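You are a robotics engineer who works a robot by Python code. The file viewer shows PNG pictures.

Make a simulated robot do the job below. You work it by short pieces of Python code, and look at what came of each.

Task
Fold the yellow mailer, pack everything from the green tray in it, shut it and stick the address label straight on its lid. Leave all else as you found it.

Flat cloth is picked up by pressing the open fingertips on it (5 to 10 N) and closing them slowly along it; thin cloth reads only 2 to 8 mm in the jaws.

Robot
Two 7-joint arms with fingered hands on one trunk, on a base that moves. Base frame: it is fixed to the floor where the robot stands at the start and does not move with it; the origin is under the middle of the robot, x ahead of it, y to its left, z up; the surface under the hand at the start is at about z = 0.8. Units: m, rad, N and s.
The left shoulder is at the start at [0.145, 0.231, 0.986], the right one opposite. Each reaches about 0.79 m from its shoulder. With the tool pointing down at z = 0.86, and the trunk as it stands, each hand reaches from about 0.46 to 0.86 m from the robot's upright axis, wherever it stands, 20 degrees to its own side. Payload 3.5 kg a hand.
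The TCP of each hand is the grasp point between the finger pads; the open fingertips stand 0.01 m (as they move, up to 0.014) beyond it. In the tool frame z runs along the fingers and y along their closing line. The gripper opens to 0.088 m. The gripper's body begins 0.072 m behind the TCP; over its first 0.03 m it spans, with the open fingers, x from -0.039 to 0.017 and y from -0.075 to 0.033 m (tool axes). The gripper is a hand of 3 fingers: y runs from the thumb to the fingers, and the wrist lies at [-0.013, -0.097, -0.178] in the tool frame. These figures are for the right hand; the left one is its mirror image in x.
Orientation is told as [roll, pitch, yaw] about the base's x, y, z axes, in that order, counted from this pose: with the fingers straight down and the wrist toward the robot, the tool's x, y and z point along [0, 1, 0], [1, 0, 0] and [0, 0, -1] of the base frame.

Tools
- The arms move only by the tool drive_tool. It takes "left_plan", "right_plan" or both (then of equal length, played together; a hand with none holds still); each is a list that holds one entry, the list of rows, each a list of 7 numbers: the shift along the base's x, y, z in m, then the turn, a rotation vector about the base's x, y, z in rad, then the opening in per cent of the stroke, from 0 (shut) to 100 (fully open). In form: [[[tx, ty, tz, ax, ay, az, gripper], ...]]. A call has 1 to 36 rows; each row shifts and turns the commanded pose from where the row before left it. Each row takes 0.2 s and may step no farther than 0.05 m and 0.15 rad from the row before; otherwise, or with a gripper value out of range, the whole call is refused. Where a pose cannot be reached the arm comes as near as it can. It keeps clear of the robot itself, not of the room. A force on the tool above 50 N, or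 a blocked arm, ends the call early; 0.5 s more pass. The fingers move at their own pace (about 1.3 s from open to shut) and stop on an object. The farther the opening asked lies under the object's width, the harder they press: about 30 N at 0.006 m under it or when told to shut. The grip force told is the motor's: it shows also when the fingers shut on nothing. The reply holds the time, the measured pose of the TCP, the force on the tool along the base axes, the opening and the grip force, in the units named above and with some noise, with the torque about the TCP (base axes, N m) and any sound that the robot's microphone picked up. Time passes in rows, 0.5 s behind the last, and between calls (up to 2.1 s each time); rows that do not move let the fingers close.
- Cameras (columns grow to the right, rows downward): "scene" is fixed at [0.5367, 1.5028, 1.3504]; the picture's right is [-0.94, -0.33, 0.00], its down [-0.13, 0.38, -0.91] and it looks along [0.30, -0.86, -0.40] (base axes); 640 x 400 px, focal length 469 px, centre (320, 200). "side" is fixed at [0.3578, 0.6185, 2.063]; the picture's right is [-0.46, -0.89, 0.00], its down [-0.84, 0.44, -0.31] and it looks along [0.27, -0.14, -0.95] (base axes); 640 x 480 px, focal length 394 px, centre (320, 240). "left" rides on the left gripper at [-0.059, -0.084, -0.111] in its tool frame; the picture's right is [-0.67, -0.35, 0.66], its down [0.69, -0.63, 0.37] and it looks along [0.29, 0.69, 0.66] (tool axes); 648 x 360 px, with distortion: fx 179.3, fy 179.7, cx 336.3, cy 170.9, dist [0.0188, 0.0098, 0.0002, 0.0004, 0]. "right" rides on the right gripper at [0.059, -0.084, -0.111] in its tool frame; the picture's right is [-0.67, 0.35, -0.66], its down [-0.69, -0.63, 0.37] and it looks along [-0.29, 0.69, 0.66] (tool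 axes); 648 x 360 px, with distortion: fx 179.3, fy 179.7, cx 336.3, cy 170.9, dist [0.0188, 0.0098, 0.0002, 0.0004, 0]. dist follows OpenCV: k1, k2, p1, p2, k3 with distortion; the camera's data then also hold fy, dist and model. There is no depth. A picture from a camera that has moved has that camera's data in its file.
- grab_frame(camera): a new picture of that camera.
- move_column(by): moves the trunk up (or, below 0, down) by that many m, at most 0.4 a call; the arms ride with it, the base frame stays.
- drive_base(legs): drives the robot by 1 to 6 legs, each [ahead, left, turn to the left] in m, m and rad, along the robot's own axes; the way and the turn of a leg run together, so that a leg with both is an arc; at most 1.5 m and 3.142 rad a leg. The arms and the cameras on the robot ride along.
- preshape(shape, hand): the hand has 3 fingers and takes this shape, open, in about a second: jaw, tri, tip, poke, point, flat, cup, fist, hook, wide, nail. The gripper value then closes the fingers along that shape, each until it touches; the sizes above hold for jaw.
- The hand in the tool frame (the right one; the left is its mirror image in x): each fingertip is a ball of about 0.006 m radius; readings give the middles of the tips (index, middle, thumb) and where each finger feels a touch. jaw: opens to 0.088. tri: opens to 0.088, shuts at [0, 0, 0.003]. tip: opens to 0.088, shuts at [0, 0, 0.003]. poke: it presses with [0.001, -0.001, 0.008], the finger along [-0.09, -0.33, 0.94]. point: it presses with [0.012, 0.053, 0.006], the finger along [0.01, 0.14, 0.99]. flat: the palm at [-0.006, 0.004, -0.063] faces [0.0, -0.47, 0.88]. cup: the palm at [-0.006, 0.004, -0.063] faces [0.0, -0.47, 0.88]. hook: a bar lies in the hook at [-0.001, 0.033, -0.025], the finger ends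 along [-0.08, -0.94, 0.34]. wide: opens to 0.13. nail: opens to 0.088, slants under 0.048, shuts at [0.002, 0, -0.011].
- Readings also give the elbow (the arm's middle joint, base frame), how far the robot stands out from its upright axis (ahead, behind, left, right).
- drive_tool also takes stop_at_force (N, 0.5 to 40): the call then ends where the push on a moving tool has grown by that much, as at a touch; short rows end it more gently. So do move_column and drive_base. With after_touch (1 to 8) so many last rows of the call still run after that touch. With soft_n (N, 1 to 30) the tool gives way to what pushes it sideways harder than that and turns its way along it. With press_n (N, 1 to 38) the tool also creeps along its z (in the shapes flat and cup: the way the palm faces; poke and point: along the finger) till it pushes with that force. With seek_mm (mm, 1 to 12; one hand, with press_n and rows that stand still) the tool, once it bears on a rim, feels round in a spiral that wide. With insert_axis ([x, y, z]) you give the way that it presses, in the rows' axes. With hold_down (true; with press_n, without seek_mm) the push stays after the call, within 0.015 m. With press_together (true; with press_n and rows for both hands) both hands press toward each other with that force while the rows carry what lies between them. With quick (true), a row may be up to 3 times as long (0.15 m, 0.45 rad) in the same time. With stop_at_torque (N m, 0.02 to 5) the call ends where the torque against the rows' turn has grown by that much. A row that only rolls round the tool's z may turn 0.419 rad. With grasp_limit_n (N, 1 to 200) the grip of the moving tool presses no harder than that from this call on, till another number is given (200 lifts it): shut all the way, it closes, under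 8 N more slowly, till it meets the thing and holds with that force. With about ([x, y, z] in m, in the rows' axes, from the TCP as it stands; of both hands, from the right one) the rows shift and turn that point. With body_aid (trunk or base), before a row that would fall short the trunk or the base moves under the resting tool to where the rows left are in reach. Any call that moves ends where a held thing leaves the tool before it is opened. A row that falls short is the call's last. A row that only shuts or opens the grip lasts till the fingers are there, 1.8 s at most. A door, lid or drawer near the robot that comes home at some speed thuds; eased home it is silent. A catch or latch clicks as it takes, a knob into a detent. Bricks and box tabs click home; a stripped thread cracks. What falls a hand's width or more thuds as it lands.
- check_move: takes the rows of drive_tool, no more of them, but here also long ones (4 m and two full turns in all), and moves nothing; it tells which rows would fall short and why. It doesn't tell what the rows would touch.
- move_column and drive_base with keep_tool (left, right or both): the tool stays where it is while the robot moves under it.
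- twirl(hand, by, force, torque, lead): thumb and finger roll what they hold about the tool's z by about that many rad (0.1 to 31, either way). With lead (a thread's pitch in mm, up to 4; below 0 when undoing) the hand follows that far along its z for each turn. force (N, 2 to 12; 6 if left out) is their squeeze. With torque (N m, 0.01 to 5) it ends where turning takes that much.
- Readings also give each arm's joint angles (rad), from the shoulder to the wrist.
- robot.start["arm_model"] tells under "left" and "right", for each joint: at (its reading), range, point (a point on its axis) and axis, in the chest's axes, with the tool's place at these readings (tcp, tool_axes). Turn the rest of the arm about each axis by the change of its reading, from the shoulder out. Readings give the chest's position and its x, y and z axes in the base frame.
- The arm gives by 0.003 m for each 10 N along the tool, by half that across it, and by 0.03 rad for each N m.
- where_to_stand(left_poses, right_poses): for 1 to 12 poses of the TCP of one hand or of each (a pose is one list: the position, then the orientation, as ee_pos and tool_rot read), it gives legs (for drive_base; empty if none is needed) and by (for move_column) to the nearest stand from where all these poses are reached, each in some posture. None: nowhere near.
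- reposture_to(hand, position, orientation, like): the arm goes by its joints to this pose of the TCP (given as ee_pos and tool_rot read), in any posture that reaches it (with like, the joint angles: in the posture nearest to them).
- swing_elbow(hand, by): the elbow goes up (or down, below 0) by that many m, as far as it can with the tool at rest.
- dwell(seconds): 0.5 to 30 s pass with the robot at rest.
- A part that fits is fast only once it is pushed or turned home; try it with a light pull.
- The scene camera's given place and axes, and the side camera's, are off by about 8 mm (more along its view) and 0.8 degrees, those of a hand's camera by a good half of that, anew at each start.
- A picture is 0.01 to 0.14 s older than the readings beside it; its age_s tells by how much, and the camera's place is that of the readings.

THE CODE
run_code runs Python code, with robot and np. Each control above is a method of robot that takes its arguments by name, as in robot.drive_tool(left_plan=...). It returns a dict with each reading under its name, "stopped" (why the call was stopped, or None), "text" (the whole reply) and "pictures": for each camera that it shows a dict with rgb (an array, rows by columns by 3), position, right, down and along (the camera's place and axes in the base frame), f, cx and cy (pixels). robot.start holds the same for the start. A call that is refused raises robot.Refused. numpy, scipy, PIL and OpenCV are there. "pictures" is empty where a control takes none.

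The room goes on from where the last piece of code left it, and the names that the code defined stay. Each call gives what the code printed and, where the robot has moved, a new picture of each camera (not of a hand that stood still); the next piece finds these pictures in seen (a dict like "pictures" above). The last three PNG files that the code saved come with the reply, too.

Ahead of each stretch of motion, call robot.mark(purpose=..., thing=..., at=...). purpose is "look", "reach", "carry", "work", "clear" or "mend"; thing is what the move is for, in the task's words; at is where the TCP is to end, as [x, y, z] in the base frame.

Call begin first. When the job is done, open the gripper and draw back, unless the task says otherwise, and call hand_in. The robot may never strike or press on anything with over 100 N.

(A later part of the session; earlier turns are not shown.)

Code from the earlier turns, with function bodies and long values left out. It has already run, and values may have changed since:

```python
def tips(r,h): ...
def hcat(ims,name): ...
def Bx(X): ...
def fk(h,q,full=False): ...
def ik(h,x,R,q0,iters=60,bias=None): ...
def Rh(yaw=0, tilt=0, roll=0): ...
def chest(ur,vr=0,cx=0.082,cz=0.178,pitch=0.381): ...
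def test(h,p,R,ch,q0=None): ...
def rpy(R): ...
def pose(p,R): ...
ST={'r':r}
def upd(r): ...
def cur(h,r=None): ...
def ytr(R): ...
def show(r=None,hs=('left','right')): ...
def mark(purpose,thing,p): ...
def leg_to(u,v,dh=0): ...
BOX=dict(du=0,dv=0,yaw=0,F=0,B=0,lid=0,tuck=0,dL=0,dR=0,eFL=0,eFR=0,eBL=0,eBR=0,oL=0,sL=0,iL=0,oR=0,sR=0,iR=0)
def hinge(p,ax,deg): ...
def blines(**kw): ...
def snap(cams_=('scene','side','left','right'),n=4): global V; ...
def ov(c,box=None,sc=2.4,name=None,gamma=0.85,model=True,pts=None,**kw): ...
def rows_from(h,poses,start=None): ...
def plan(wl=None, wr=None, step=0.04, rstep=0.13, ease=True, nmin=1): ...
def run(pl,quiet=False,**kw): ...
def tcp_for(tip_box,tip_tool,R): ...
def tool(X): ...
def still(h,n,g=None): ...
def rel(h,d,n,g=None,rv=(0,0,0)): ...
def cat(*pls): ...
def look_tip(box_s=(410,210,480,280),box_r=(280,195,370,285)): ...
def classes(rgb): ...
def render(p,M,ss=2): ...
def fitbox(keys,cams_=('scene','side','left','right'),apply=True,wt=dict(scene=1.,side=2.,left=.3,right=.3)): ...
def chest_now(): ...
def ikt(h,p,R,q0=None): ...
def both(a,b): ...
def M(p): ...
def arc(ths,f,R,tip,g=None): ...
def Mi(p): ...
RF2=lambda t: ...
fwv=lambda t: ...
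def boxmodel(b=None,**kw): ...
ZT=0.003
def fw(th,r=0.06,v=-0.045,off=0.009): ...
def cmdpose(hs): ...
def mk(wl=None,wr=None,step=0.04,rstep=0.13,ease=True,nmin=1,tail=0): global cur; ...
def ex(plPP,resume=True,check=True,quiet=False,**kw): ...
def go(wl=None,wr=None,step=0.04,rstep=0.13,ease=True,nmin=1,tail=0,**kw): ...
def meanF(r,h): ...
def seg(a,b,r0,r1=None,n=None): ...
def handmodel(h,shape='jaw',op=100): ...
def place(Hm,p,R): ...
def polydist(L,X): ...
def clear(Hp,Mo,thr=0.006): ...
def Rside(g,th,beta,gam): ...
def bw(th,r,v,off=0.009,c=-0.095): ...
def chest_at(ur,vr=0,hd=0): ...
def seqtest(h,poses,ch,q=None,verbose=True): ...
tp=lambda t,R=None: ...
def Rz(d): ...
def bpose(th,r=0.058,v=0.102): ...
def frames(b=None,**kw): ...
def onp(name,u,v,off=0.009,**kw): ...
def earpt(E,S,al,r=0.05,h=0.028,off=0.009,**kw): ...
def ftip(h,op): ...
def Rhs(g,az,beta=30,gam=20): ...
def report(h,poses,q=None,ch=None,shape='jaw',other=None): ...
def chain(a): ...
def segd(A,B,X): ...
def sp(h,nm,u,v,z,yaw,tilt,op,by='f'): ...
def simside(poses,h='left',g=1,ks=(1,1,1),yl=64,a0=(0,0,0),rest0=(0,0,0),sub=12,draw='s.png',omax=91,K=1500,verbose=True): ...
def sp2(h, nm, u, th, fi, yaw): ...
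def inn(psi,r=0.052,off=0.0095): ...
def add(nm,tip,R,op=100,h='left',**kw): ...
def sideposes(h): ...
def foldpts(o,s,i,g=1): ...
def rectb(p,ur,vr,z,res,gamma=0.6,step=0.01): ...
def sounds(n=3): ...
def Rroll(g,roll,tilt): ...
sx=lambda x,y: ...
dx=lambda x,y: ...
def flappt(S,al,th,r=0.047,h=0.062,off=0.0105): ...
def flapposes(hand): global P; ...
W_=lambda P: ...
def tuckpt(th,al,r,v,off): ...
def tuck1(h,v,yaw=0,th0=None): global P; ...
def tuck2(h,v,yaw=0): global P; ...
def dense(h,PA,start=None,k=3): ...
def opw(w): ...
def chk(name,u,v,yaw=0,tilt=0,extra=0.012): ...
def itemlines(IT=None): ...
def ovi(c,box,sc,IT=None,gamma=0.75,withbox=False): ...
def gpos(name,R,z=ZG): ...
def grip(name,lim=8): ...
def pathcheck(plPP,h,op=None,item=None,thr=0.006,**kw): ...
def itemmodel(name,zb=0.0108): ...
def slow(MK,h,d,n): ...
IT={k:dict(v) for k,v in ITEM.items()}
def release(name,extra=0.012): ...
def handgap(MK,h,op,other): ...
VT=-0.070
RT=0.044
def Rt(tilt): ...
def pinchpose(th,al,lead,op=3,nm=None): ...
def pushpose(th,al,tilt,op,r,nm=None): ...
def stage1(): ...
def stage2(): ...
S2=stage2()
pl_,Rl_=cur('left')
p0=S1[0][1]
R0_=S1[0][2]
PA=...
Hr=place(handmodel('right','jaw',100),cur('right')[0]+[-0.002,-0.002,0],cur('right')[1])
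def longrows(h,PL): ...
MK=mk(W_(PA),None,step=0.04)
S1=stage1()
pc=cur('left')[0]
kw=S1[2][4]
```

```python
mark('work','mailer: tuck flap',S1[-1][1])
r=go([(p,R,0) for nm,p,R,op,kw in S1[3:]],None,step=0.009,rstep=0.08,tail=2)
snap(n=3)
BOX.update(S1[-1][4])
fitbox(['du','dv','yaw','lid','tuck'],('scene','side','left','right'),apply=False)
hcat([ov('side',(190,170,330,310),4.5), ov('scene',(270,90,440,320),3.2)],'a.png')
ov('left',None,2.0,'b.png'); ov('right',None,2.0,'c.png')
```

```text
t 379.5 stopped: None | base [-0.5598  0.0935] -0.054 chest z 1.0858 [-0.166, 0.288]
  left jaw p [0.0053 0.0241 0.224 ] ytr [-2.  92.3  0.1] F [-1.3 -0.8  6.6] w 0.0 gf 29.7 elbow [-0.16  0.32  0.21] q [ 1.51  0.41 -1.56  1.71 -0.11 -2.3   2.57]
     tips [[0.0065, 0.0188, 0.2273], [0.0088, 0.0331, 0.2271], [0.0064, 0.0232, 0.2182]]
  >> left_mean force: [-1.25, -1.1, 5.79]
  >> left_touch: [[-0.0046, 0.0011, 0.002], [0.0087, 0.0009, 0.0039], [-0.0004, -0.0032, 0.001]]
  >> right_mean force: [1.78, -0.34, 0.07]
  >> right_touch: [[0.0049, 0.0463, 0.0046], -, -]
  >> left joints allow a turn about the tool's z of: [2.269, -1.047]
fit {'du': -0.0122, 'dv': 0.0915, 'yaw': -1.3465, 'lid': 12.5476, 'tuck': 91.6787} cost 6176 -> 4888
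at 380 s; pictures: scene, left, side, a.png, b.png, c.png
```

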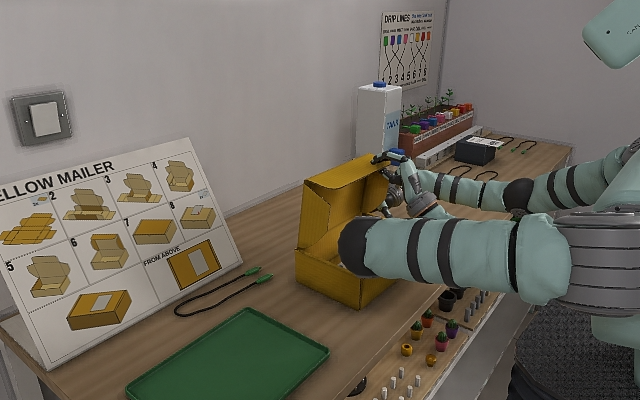

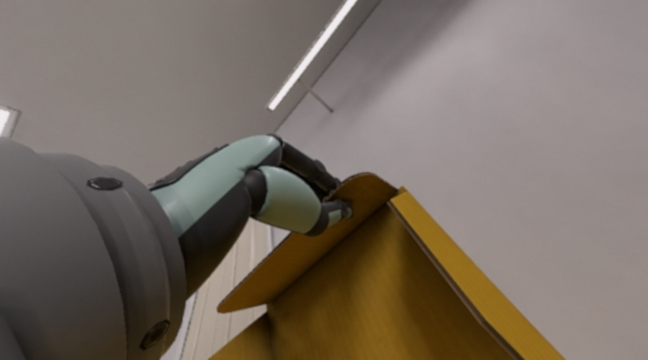

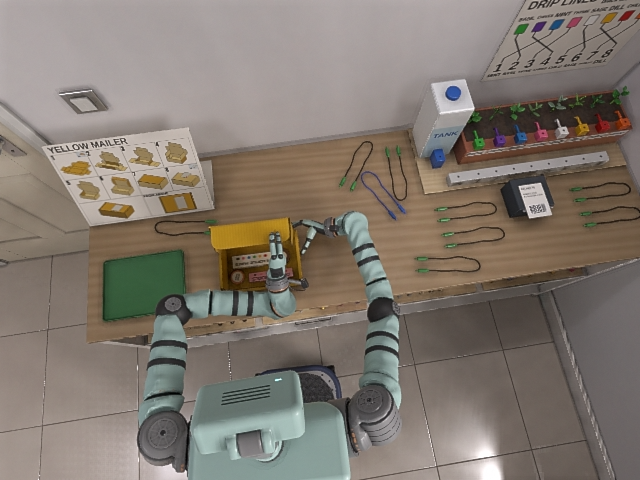

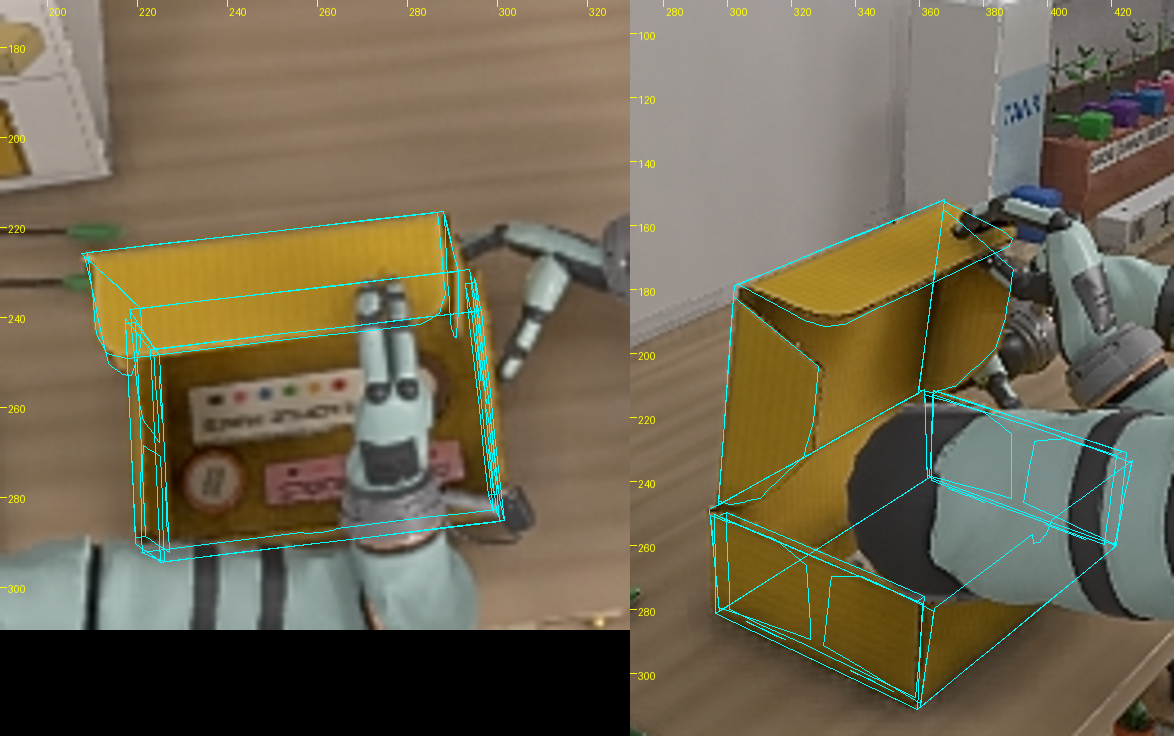

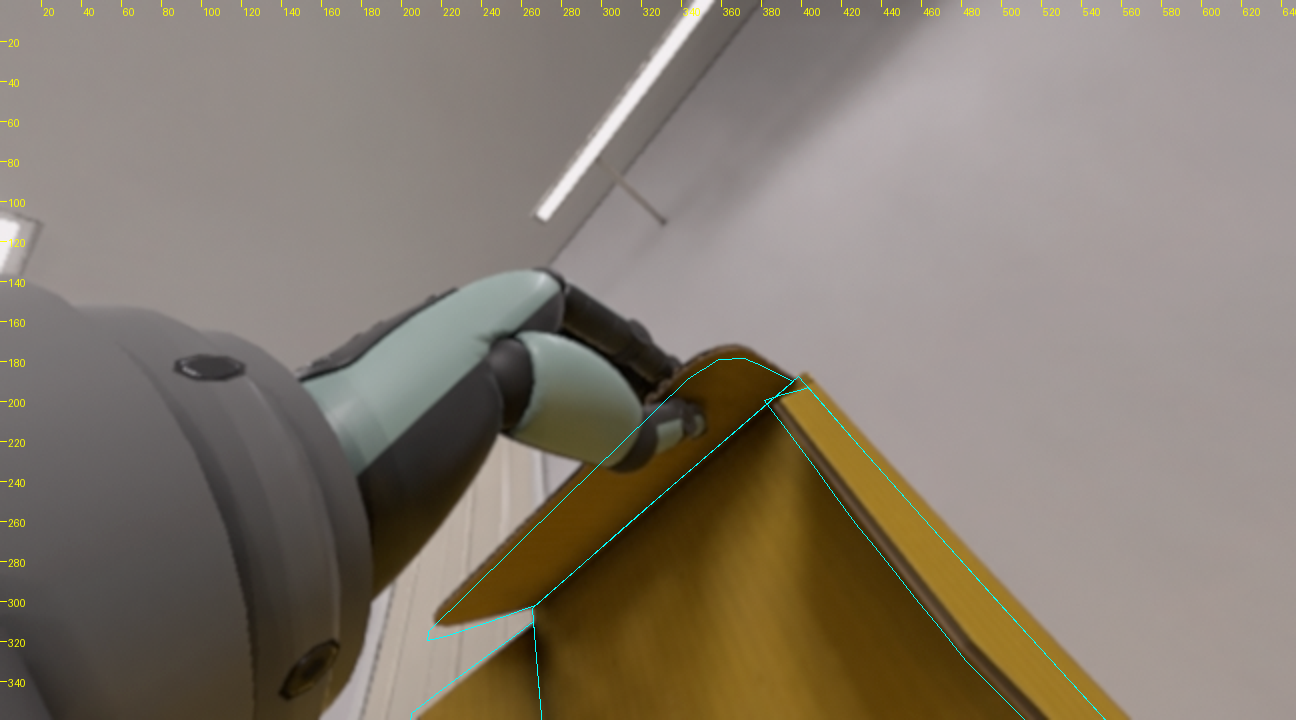

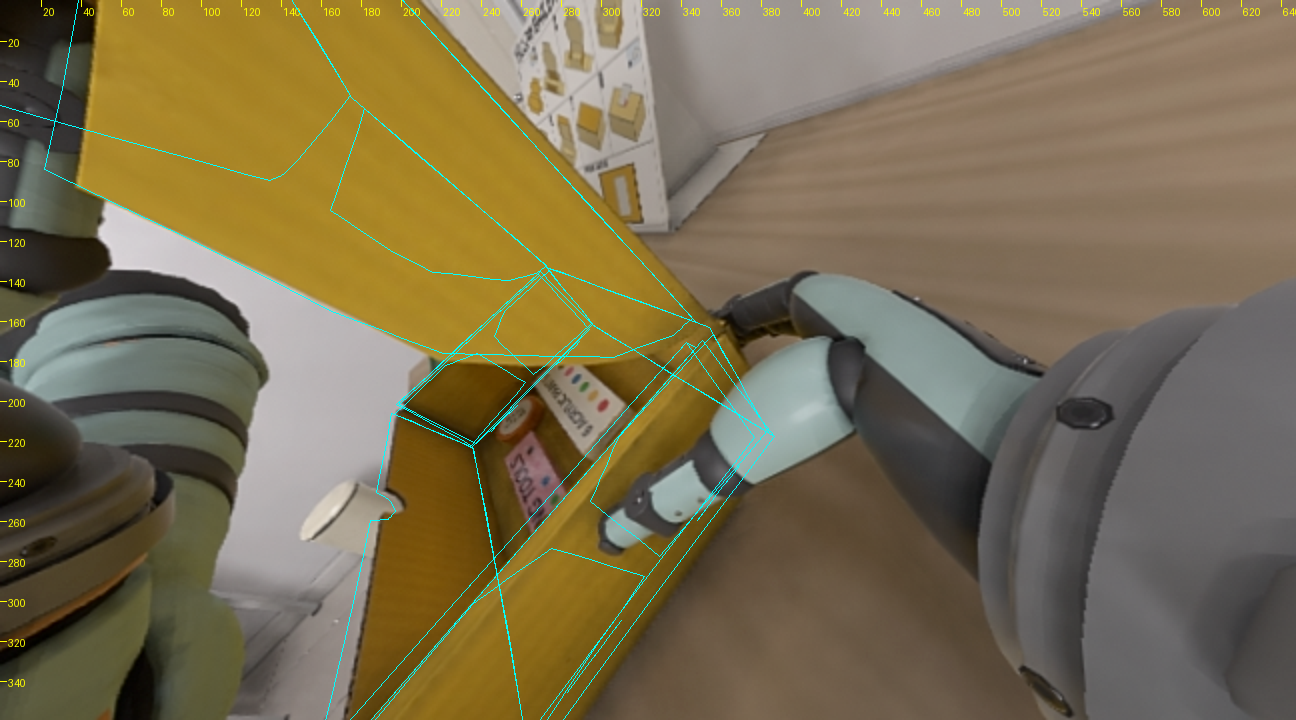

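```python
BOX.update(du=-0.0150,dv=0.0935,yaw=-1.5,lid=12,tuck=91)
ft=np.mean([Bx(t) for t in tips(ST['r'],'left')[:2]],0); Ft=np.linalg.inv(frames()['tuck'])@np.array([*ft,1]); print('fingertips on tuck r,v,off',Ft[0]-0.307,Ft[1],ZT-Ft[2])
VT=float(Ft[1]); S2=stage2()
MK=mk(W_(S2[:3]),None,step=0.012,rstep=0.085,tail=2); print([round(float(g)) for p,R,g in MK[1]['left']])
```

```text
fingertips on tuck r,v,off 0.04308542288394035 -0.06692928709374636 0.004095132960569983
[6, 17, 29, 39, 49, 59, 70, 78, 87, 95, 100, 100, 100]
at 380 s; pictures: scene, side
```

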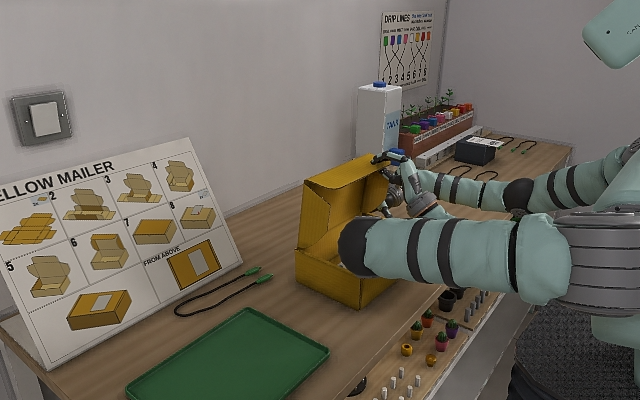

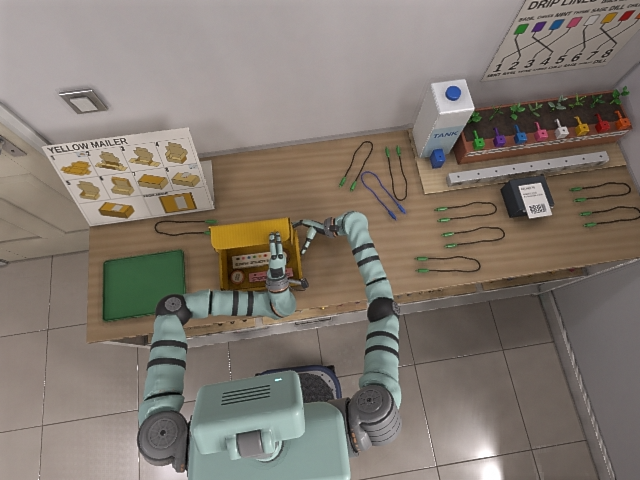

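```python
MK=mk(W_(S2[:3]),None,step=0.008,rstep=0.06,tail=2)
rows=MK[0]['left']; g=[rw[6] for rw in rows]; g2=[0.5*(a+b) for a,b in zip(g,g[1:]+[g[-1]])]
for rw,a in zip(rows,g2): rw[6]=float(min(100,max(a,6)))
print([round(a) for a in g2])
mark('work','mailer: lid',S2[-1][1])
r=ex(MK)
snap(n=3); BOX.update(S2[2][4])
fitbox(['lid','tuck'],('scene','side','left'),apply=False)
def onTuck():
    ft=np.mean([Bx(t) for t in tips(ST['r'],'left')[:2]],0); Ft=np.linalg.inv(frames()['tuck'])@np.array([*ft,1]); print('fingertips on tuck r,v,off',np.round([Ft[0]-0.307,Ft[1],ZT-Ft[2]],4))
onTuck()
hcat([ov('side',(190,190,330,330),4.5), ov('scene',(270,120,450,330),3.6)],'a.png')
ov('left',None,2.0,'b.png'); ov('right',None,2.0,'c.png')
```

```text
[8, 16, 23, 31, 38, 45, 52, 59, 66, 72, 78, 83, 89, 94, 98, 100, 100, 100]
t 383.6 stopped: None | base [-0.5598  0.0935] -0.054 chest z 1.0855 [-0.166, 0.288]
  left jaw p [-0.0769  0.027   0.1654] ytr [-1.3 50.1  0. ] F [-1.2  1.   4.7] w 0.0806 gf 0.0 elbow [-0.2   0.31  0.12] q [ 1.2   0.28 -1.16  2.12  0.43 -2.5   2.21]
     tips [[-0.0441, 0.0215, 0.2012], [-0.0413, 0.0356, 0.2021], [-0.1083, 0.0275, 0.1264]]
  >> left_mean force: [-0.44, 0.99, 4.67]
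  >> left_touch: [[-0.0046, 0.0465, 0.0058], [0.0067, 0.052, 0.0094], -]
  >> right_mean force: [0.92, 0.09, -0.11]
  >> right_touch: [[0.0054, 0.0351, 0.0069], -, -]
  >> left joints allow a turn about the tool's z of: [2.094, -0.873]
fit {'lid': 30.8148, 'tuck': 91.7643} cost 6524 -> 6333
fingertips on tuck r,v,off [ 0.0394 -0.0656  0.0128]
at 384 s; pictures: scene, left, side, a.png, b.png, c.png
```

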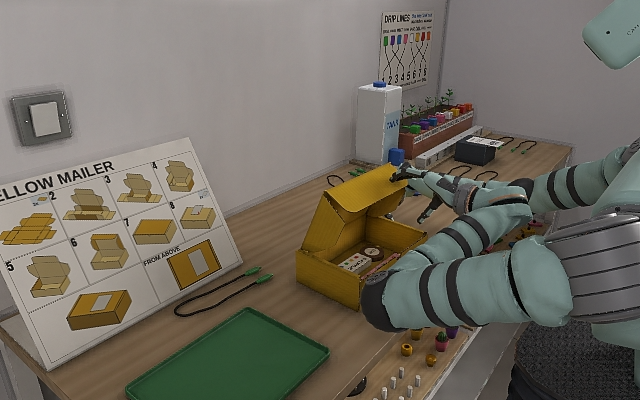

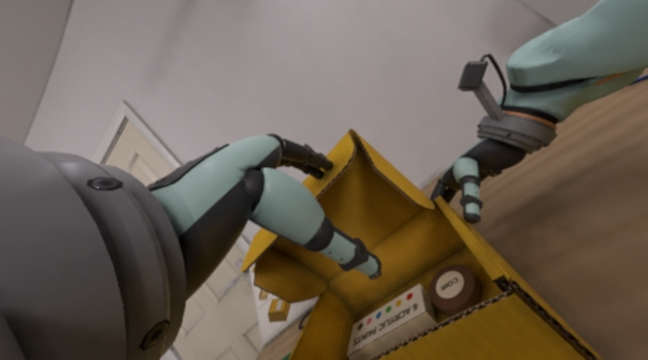

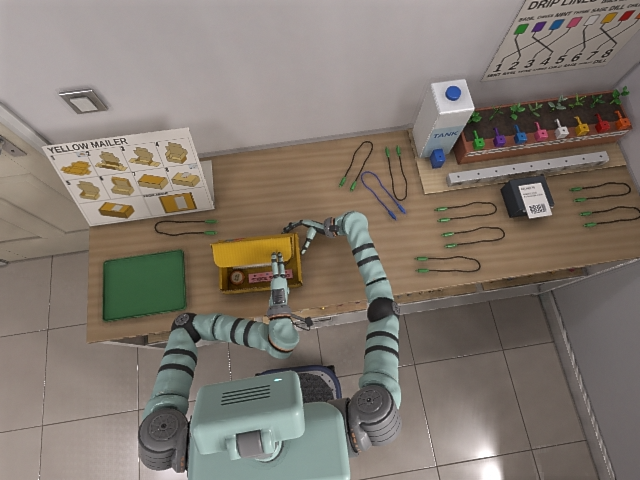

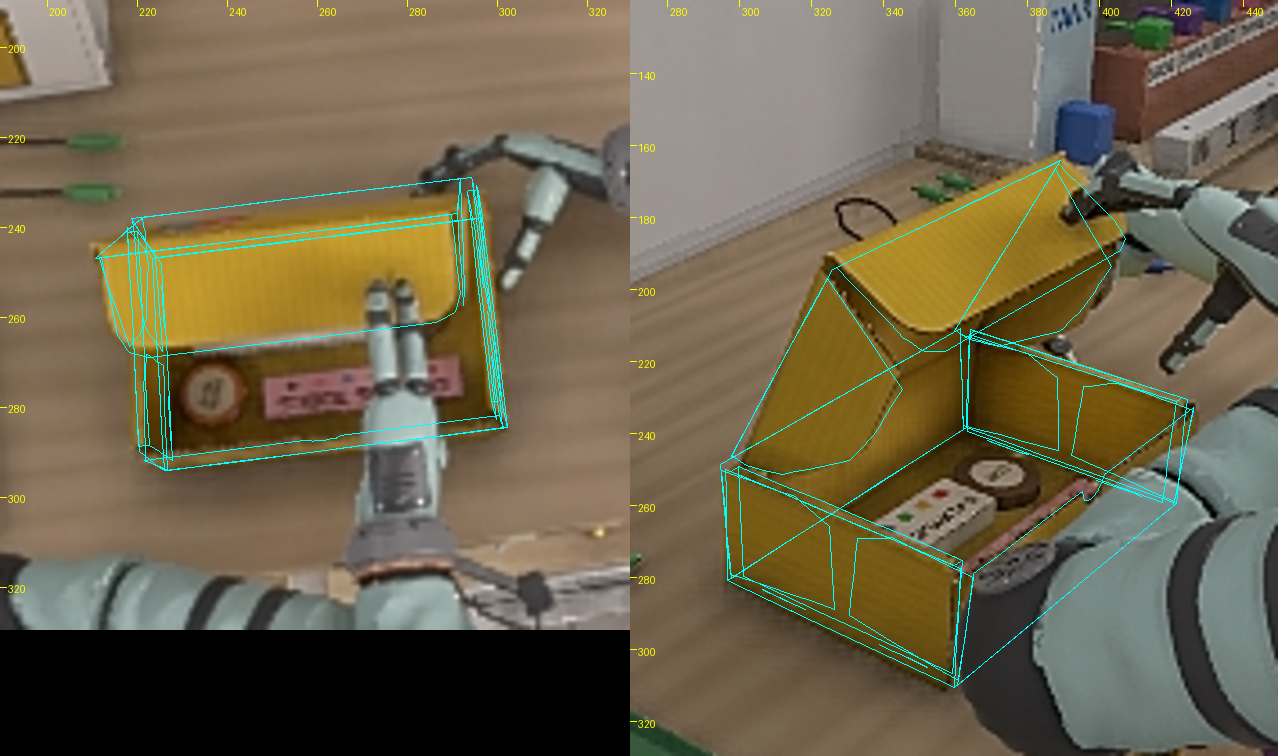

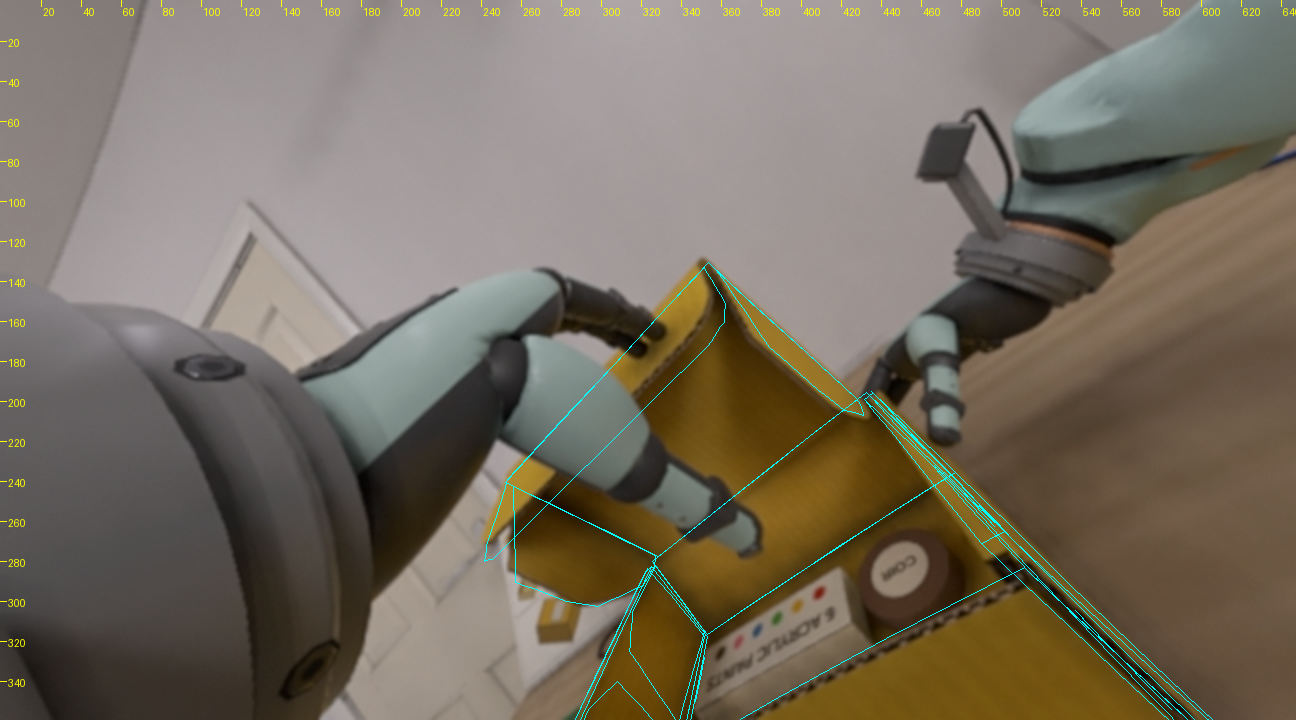

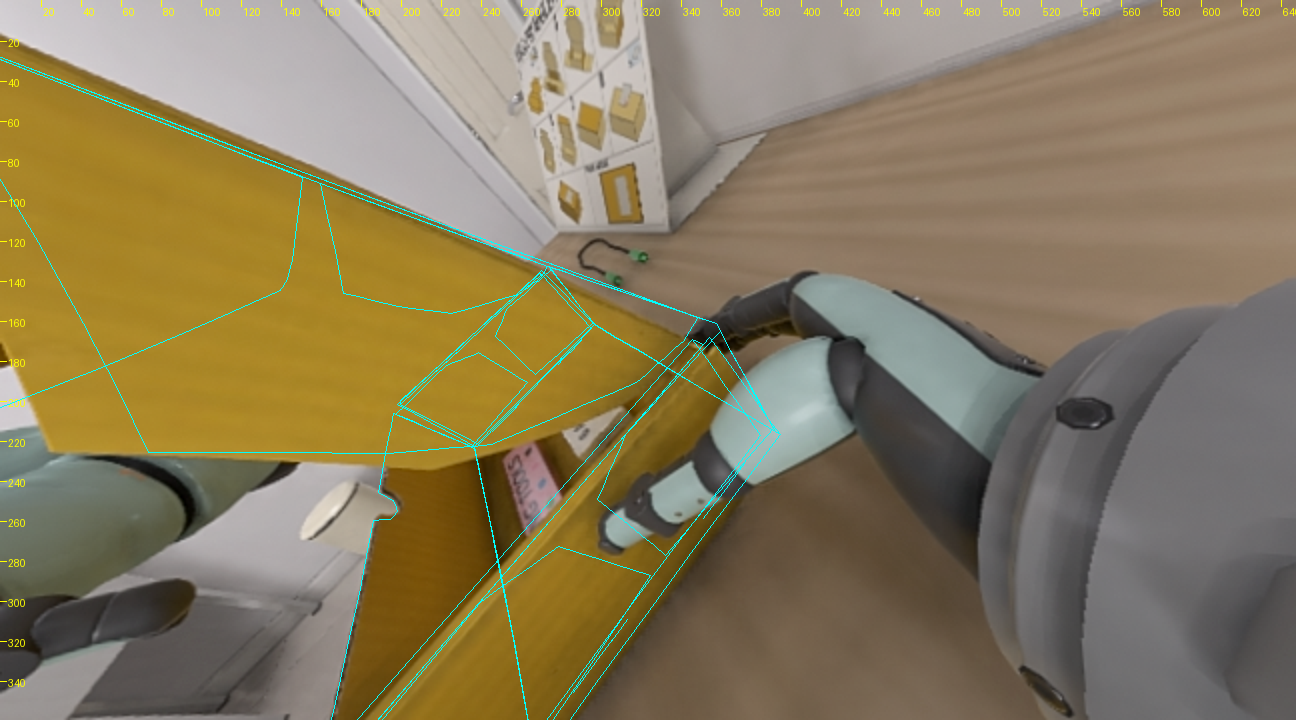

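```python
snap(n=5)
BOX.update(B=90,lid=24,tuck=90)
fitbox(['du','dv','B','lid','tuck'],('scene','side','left','right'))
onTuck()
hcat([ov('left',(330,110,530,310),4.2,model=False,gamma=0.7), ov('left',(330,110,530,310),4.2,gamma=0.7)],'a.png')
hcat([ov('left',(230,220,380,360),5.5,model=False,gamma=0.7), ov('left',(230,220,380,360),5.5,gamma=0.7)],'b.png')
hcat([ov('scene',(285,150,445,320),5,model=False,gamma=0.7), ov('scene',(285,150,445,320),5,gamma=0.7)],'c.png')
show()
```

```text
fit {'du': -0.0147, 'dv': 0.0925, 'B': 92.4177, 'lid': 20.8982, 'tuck': 96.7526} cost 7691 -> 6931
fingertips on tuck r,v,off [ 0.0443 -0.0646  0.0069]
t 383.6 stopped: None | base [-0.5598  0.0935] -0.054 chest z 1.0855 [-0.166, 0.288]
  left jaw p [-0.0769  0.027   0.1654] ytr [-1.3 50.1  0. ] F [-1.2  1.   4.7] w 0.0806 gf 0.0 elbow [-0.2   0.31  0.12] q [ 1.2   0.28 -1.16  2.12  0.43 -2.5   2.21]
     tips [[-0.0441, 0.0215, 0.2012], [-0.0413, 0.0356, 0.2021], [-0.1083, 0.0275, 0.1264]]
  right jaw p [ 0.0338 -0.0147  0.0544] ytr [ -1.9 -34.2  71.2] F [0.8 0.5 0.2] w 0.0855 gf 0.0 elbow [-0.24 -0.24  0.12] q [ 1.06  0.49 -0.35  0.89  2.37 -1.59  0.57]
     tips [[0.064, 0.0102, 0.0508], [0.0751, 0.0103, 0.0357], [-0.0091, -0.039, 0.0629]]
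  >> left_mean force: [-0.44, 0.99, 4.67]
  >> left_touch: [[-0.0046, 0.0465, 0.0058], [0.0067, 0.052, 0.0094], -]
  >> right_mean force: [0.92, 0.09, -0.11]
  >> right_touch: [[0.0054, 0.0351, 0.0069], -, -]
  >> left joints allow a turn about the tool's z of: [2.094, -0.873]
at 384 s; pictures: a.png, b.png, c.png
```

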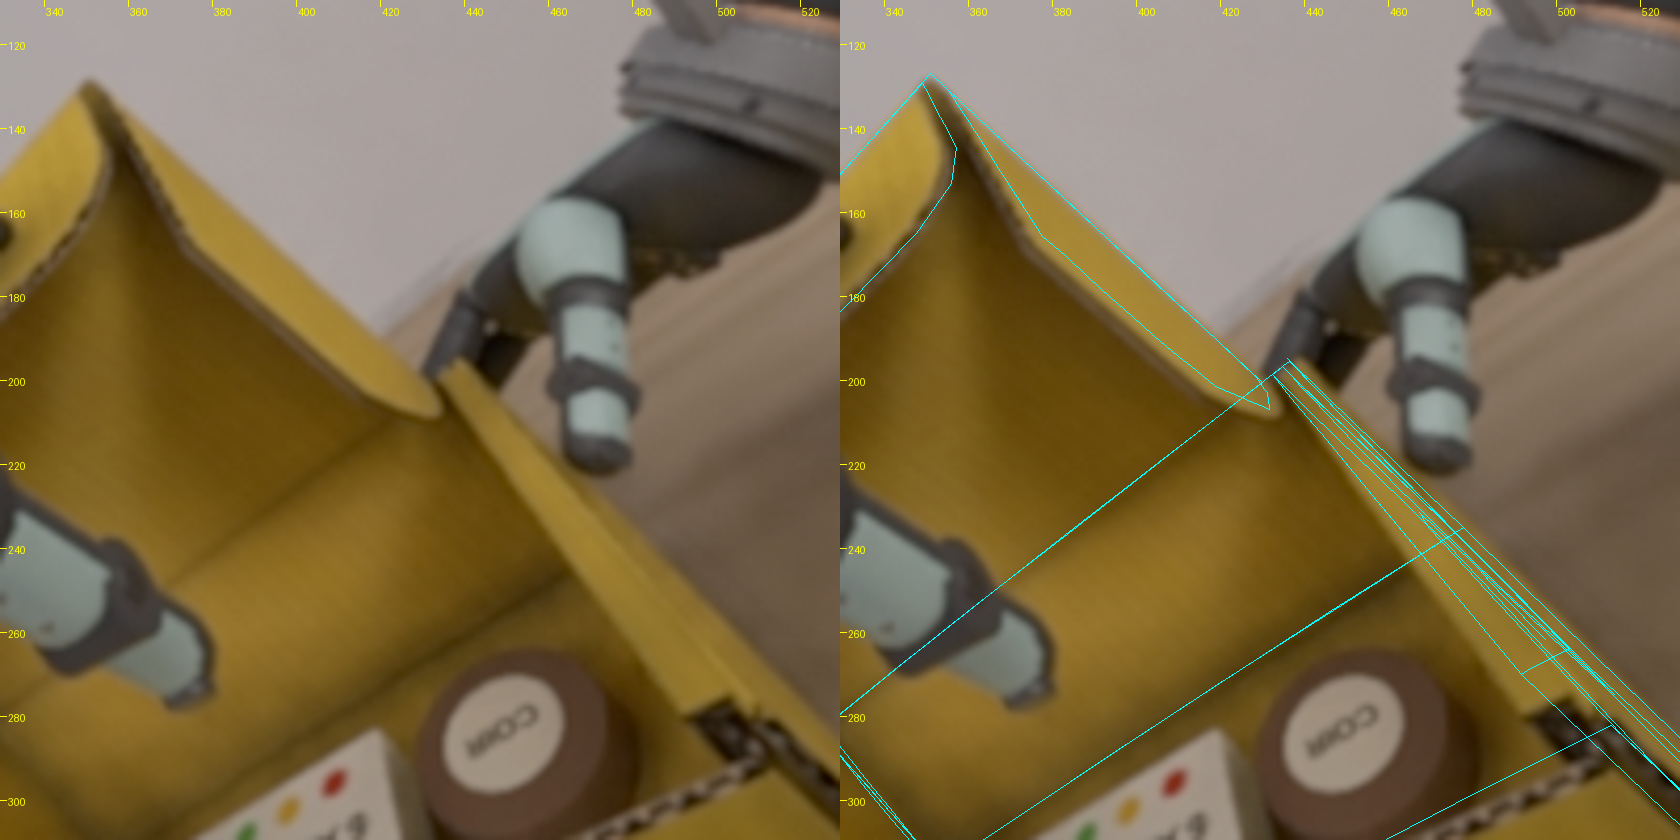

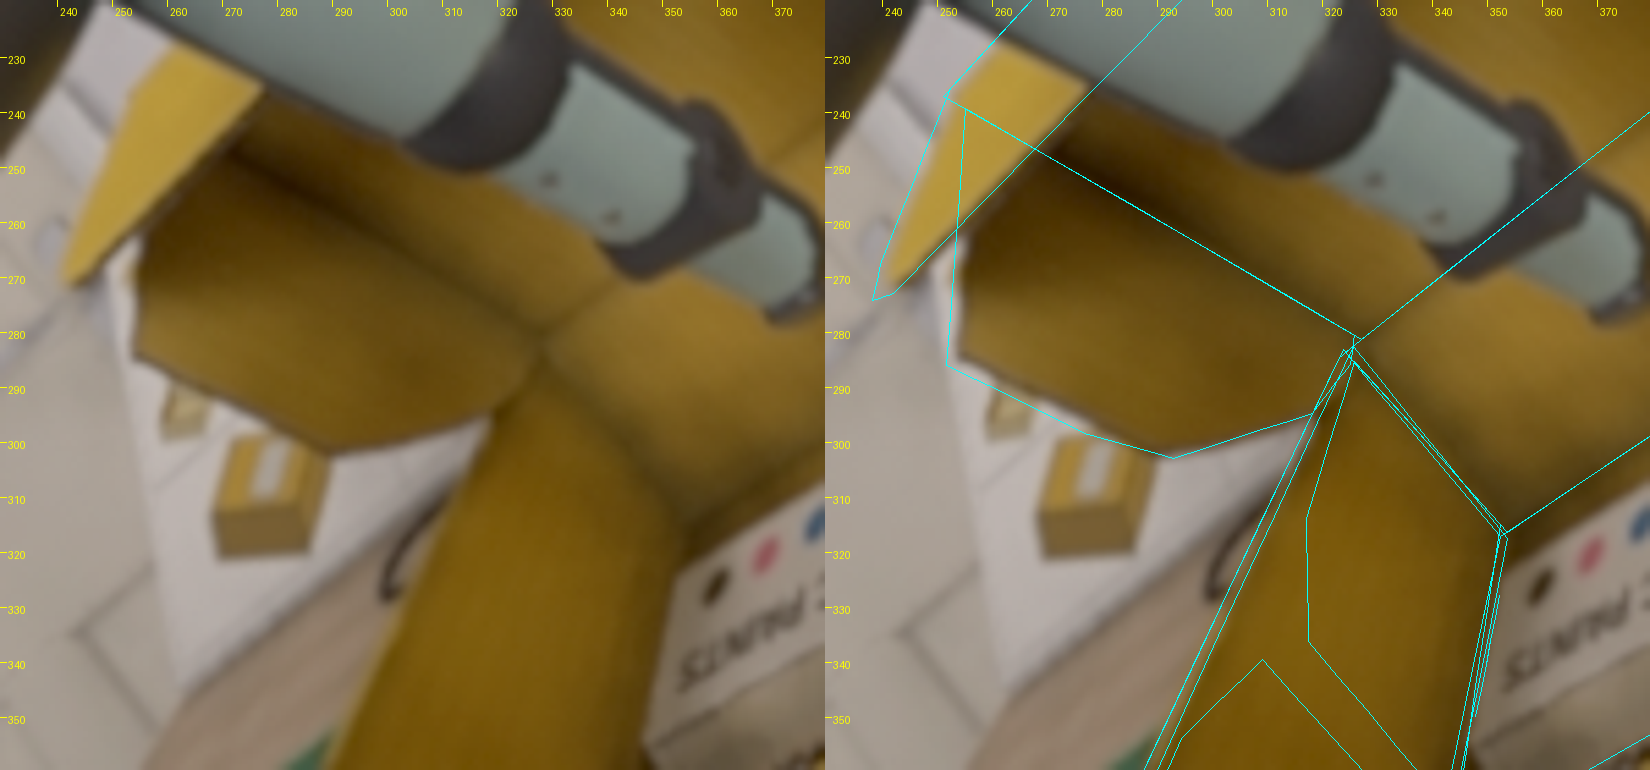

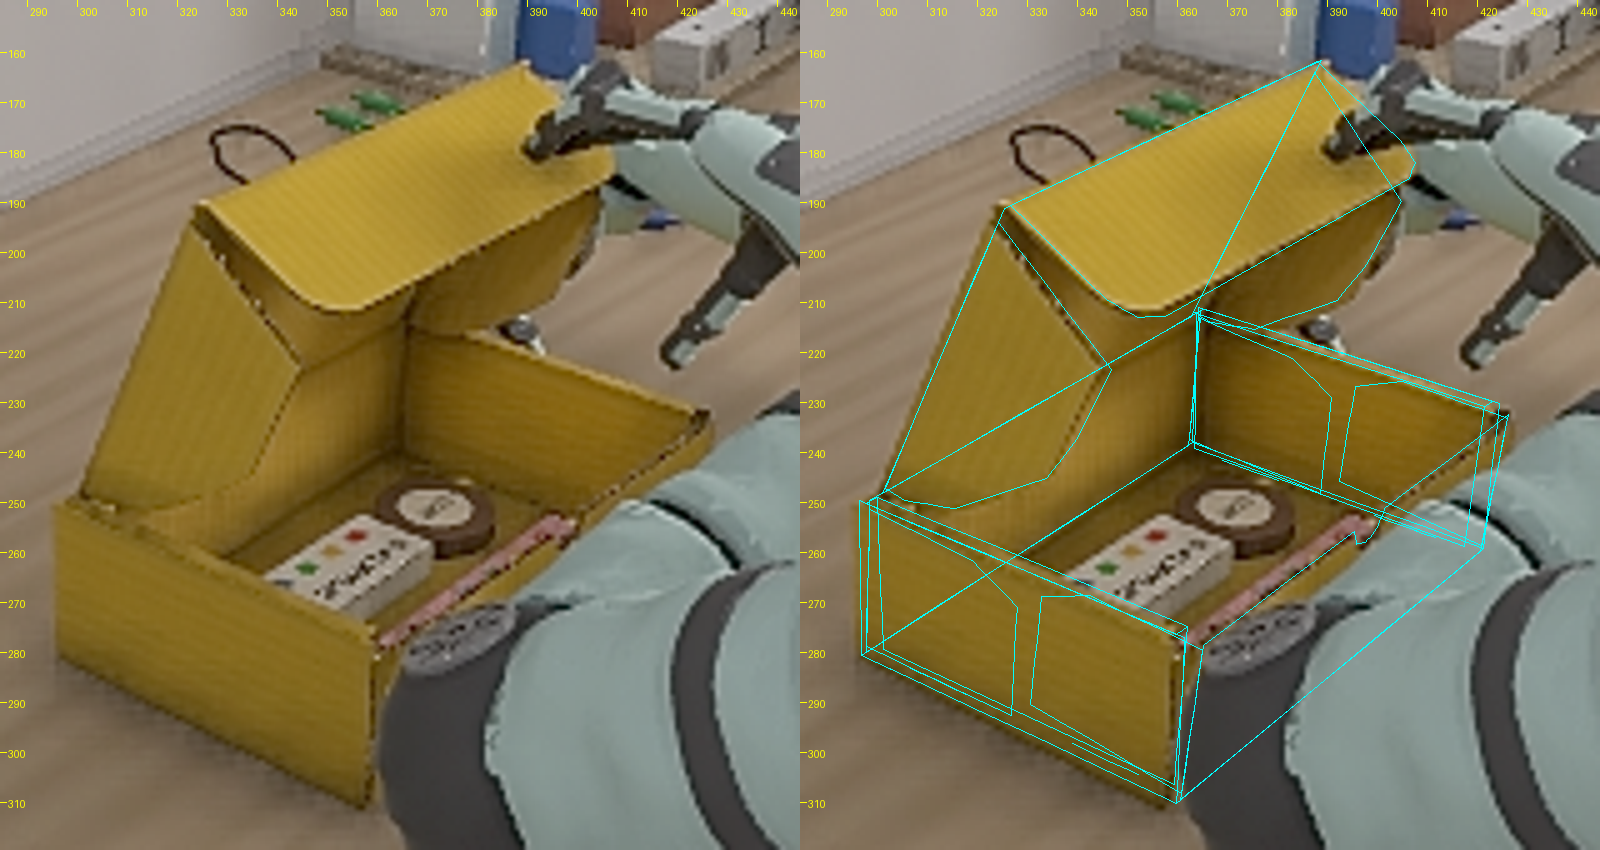

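```python
def pp2(tt,B,al,tilt,r,off=0.0028,op=100):
    R=Rt(tilt); kw=dict(B=B,lid=tt+90-B,tuck=al)
    return ('q%d'%tt,tcp_for(onp('tuck',0.307+r,VT,off,**kw),ftip('left',op),R),R,op,kw)
VT=-0.0655
print('now cmd',cmdpose(['left'])['left'][0],'model',pp2(23.3,92.4,96.7,50,0.0443)[1])
S3=[pp2(34,91,96,46,0.043),pp2(45,88,96,42,0.0415),pp2(56,85.5,96,38,0.040)]
report('left',S3)
mark('work','mailer: lid',S3[-1][1])
r=go(W_(S3),None,step=0.010,rstep=0.06,tail=2)
snap(n=4); BOX.update(S3[-1][4])
fitbox(['du','dv','B','lid','tuck'],('scene','side','left','right'))
onTuck()
hcat([ov('scene',(285,170,445,320),5,model=False,gamma=0.7), ov('scene',(285,170,445,320),5,gamma=0.7)],'a.png')
ov('left',(160,40,600,360),3.0,'b.png',gamma=0.7); ov('right',(0,60,460,360),3.0,'c.png')
```

```text
now cmd [-0.0755  0.0264  0.1618] model [-0.0747  0.0265  0.162 ]
q34 p [-0.095  0.027  0.145] e 0.0 [ 1.12  0.24 -1.15  2.15  0.45 -2.55  2.2 ] elb [-0.21  0.3   0.1 ] m 0.31 {'index-tuck': -4, 'middle-tuck': -5} 
q45 p [-0.11   0.027  0.124] e 0.0 [ 1.06  0.21 -1.15  2.16  0.46 -2.58  2.21] elb [-0.23  0.3   0.08] m 0.28 {'index-tuck': -4, 'middle-tuck': -5} 
q56 p [-0.121  0.028  0.1  ] e 0.0 [ 1.    0.19 -1.16  2.15  0.48 -2.58  2.22] elb [-0.24  0.3   0.07] m 0.28 {'index-tuck': -4, 'middle-tuck': -5} 
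t 386.1 stopped: None | base [-0.5598  0.0935] -0.054 chest z 1.0858 [-0.166, 0.288]
  left jaw p [-0.1224  0.0289  0.0983] ytr [-1.5 37.7  0.3] F [ 0.2 -0.  -0.7] w 0.0876 gf 0.1 elbow [-0.24  0.3   0.07] q [ 1.01  0.2  -1.17  2.15  0.5  -2.6   2.24]
     tips [[-0.0816, 0.0224, 0.1274], [-0.081, 0.0371, 0.1264], [-0.1614, 0.0298, 0.067]]
  >> left_mean force: [0.02, 0.51, -0.24]
  >> right_mean force: [0.15, -0.22, -0.31]
  >> left joints allow a turn about the tool's z of: [2.094, -0.698]
fit {'du': -0.0126, 'dv': 0.0931, 'B': 68.8022, 'lid': 46.3635, 'tuck': 107.5114} cost 14725 -> 6800
fingertips on tuck r,v,off [ 0.1361 -0.0651  0.0111]
at 386 s; pictures: scene, left, side, a.png, b.png, c.png
```

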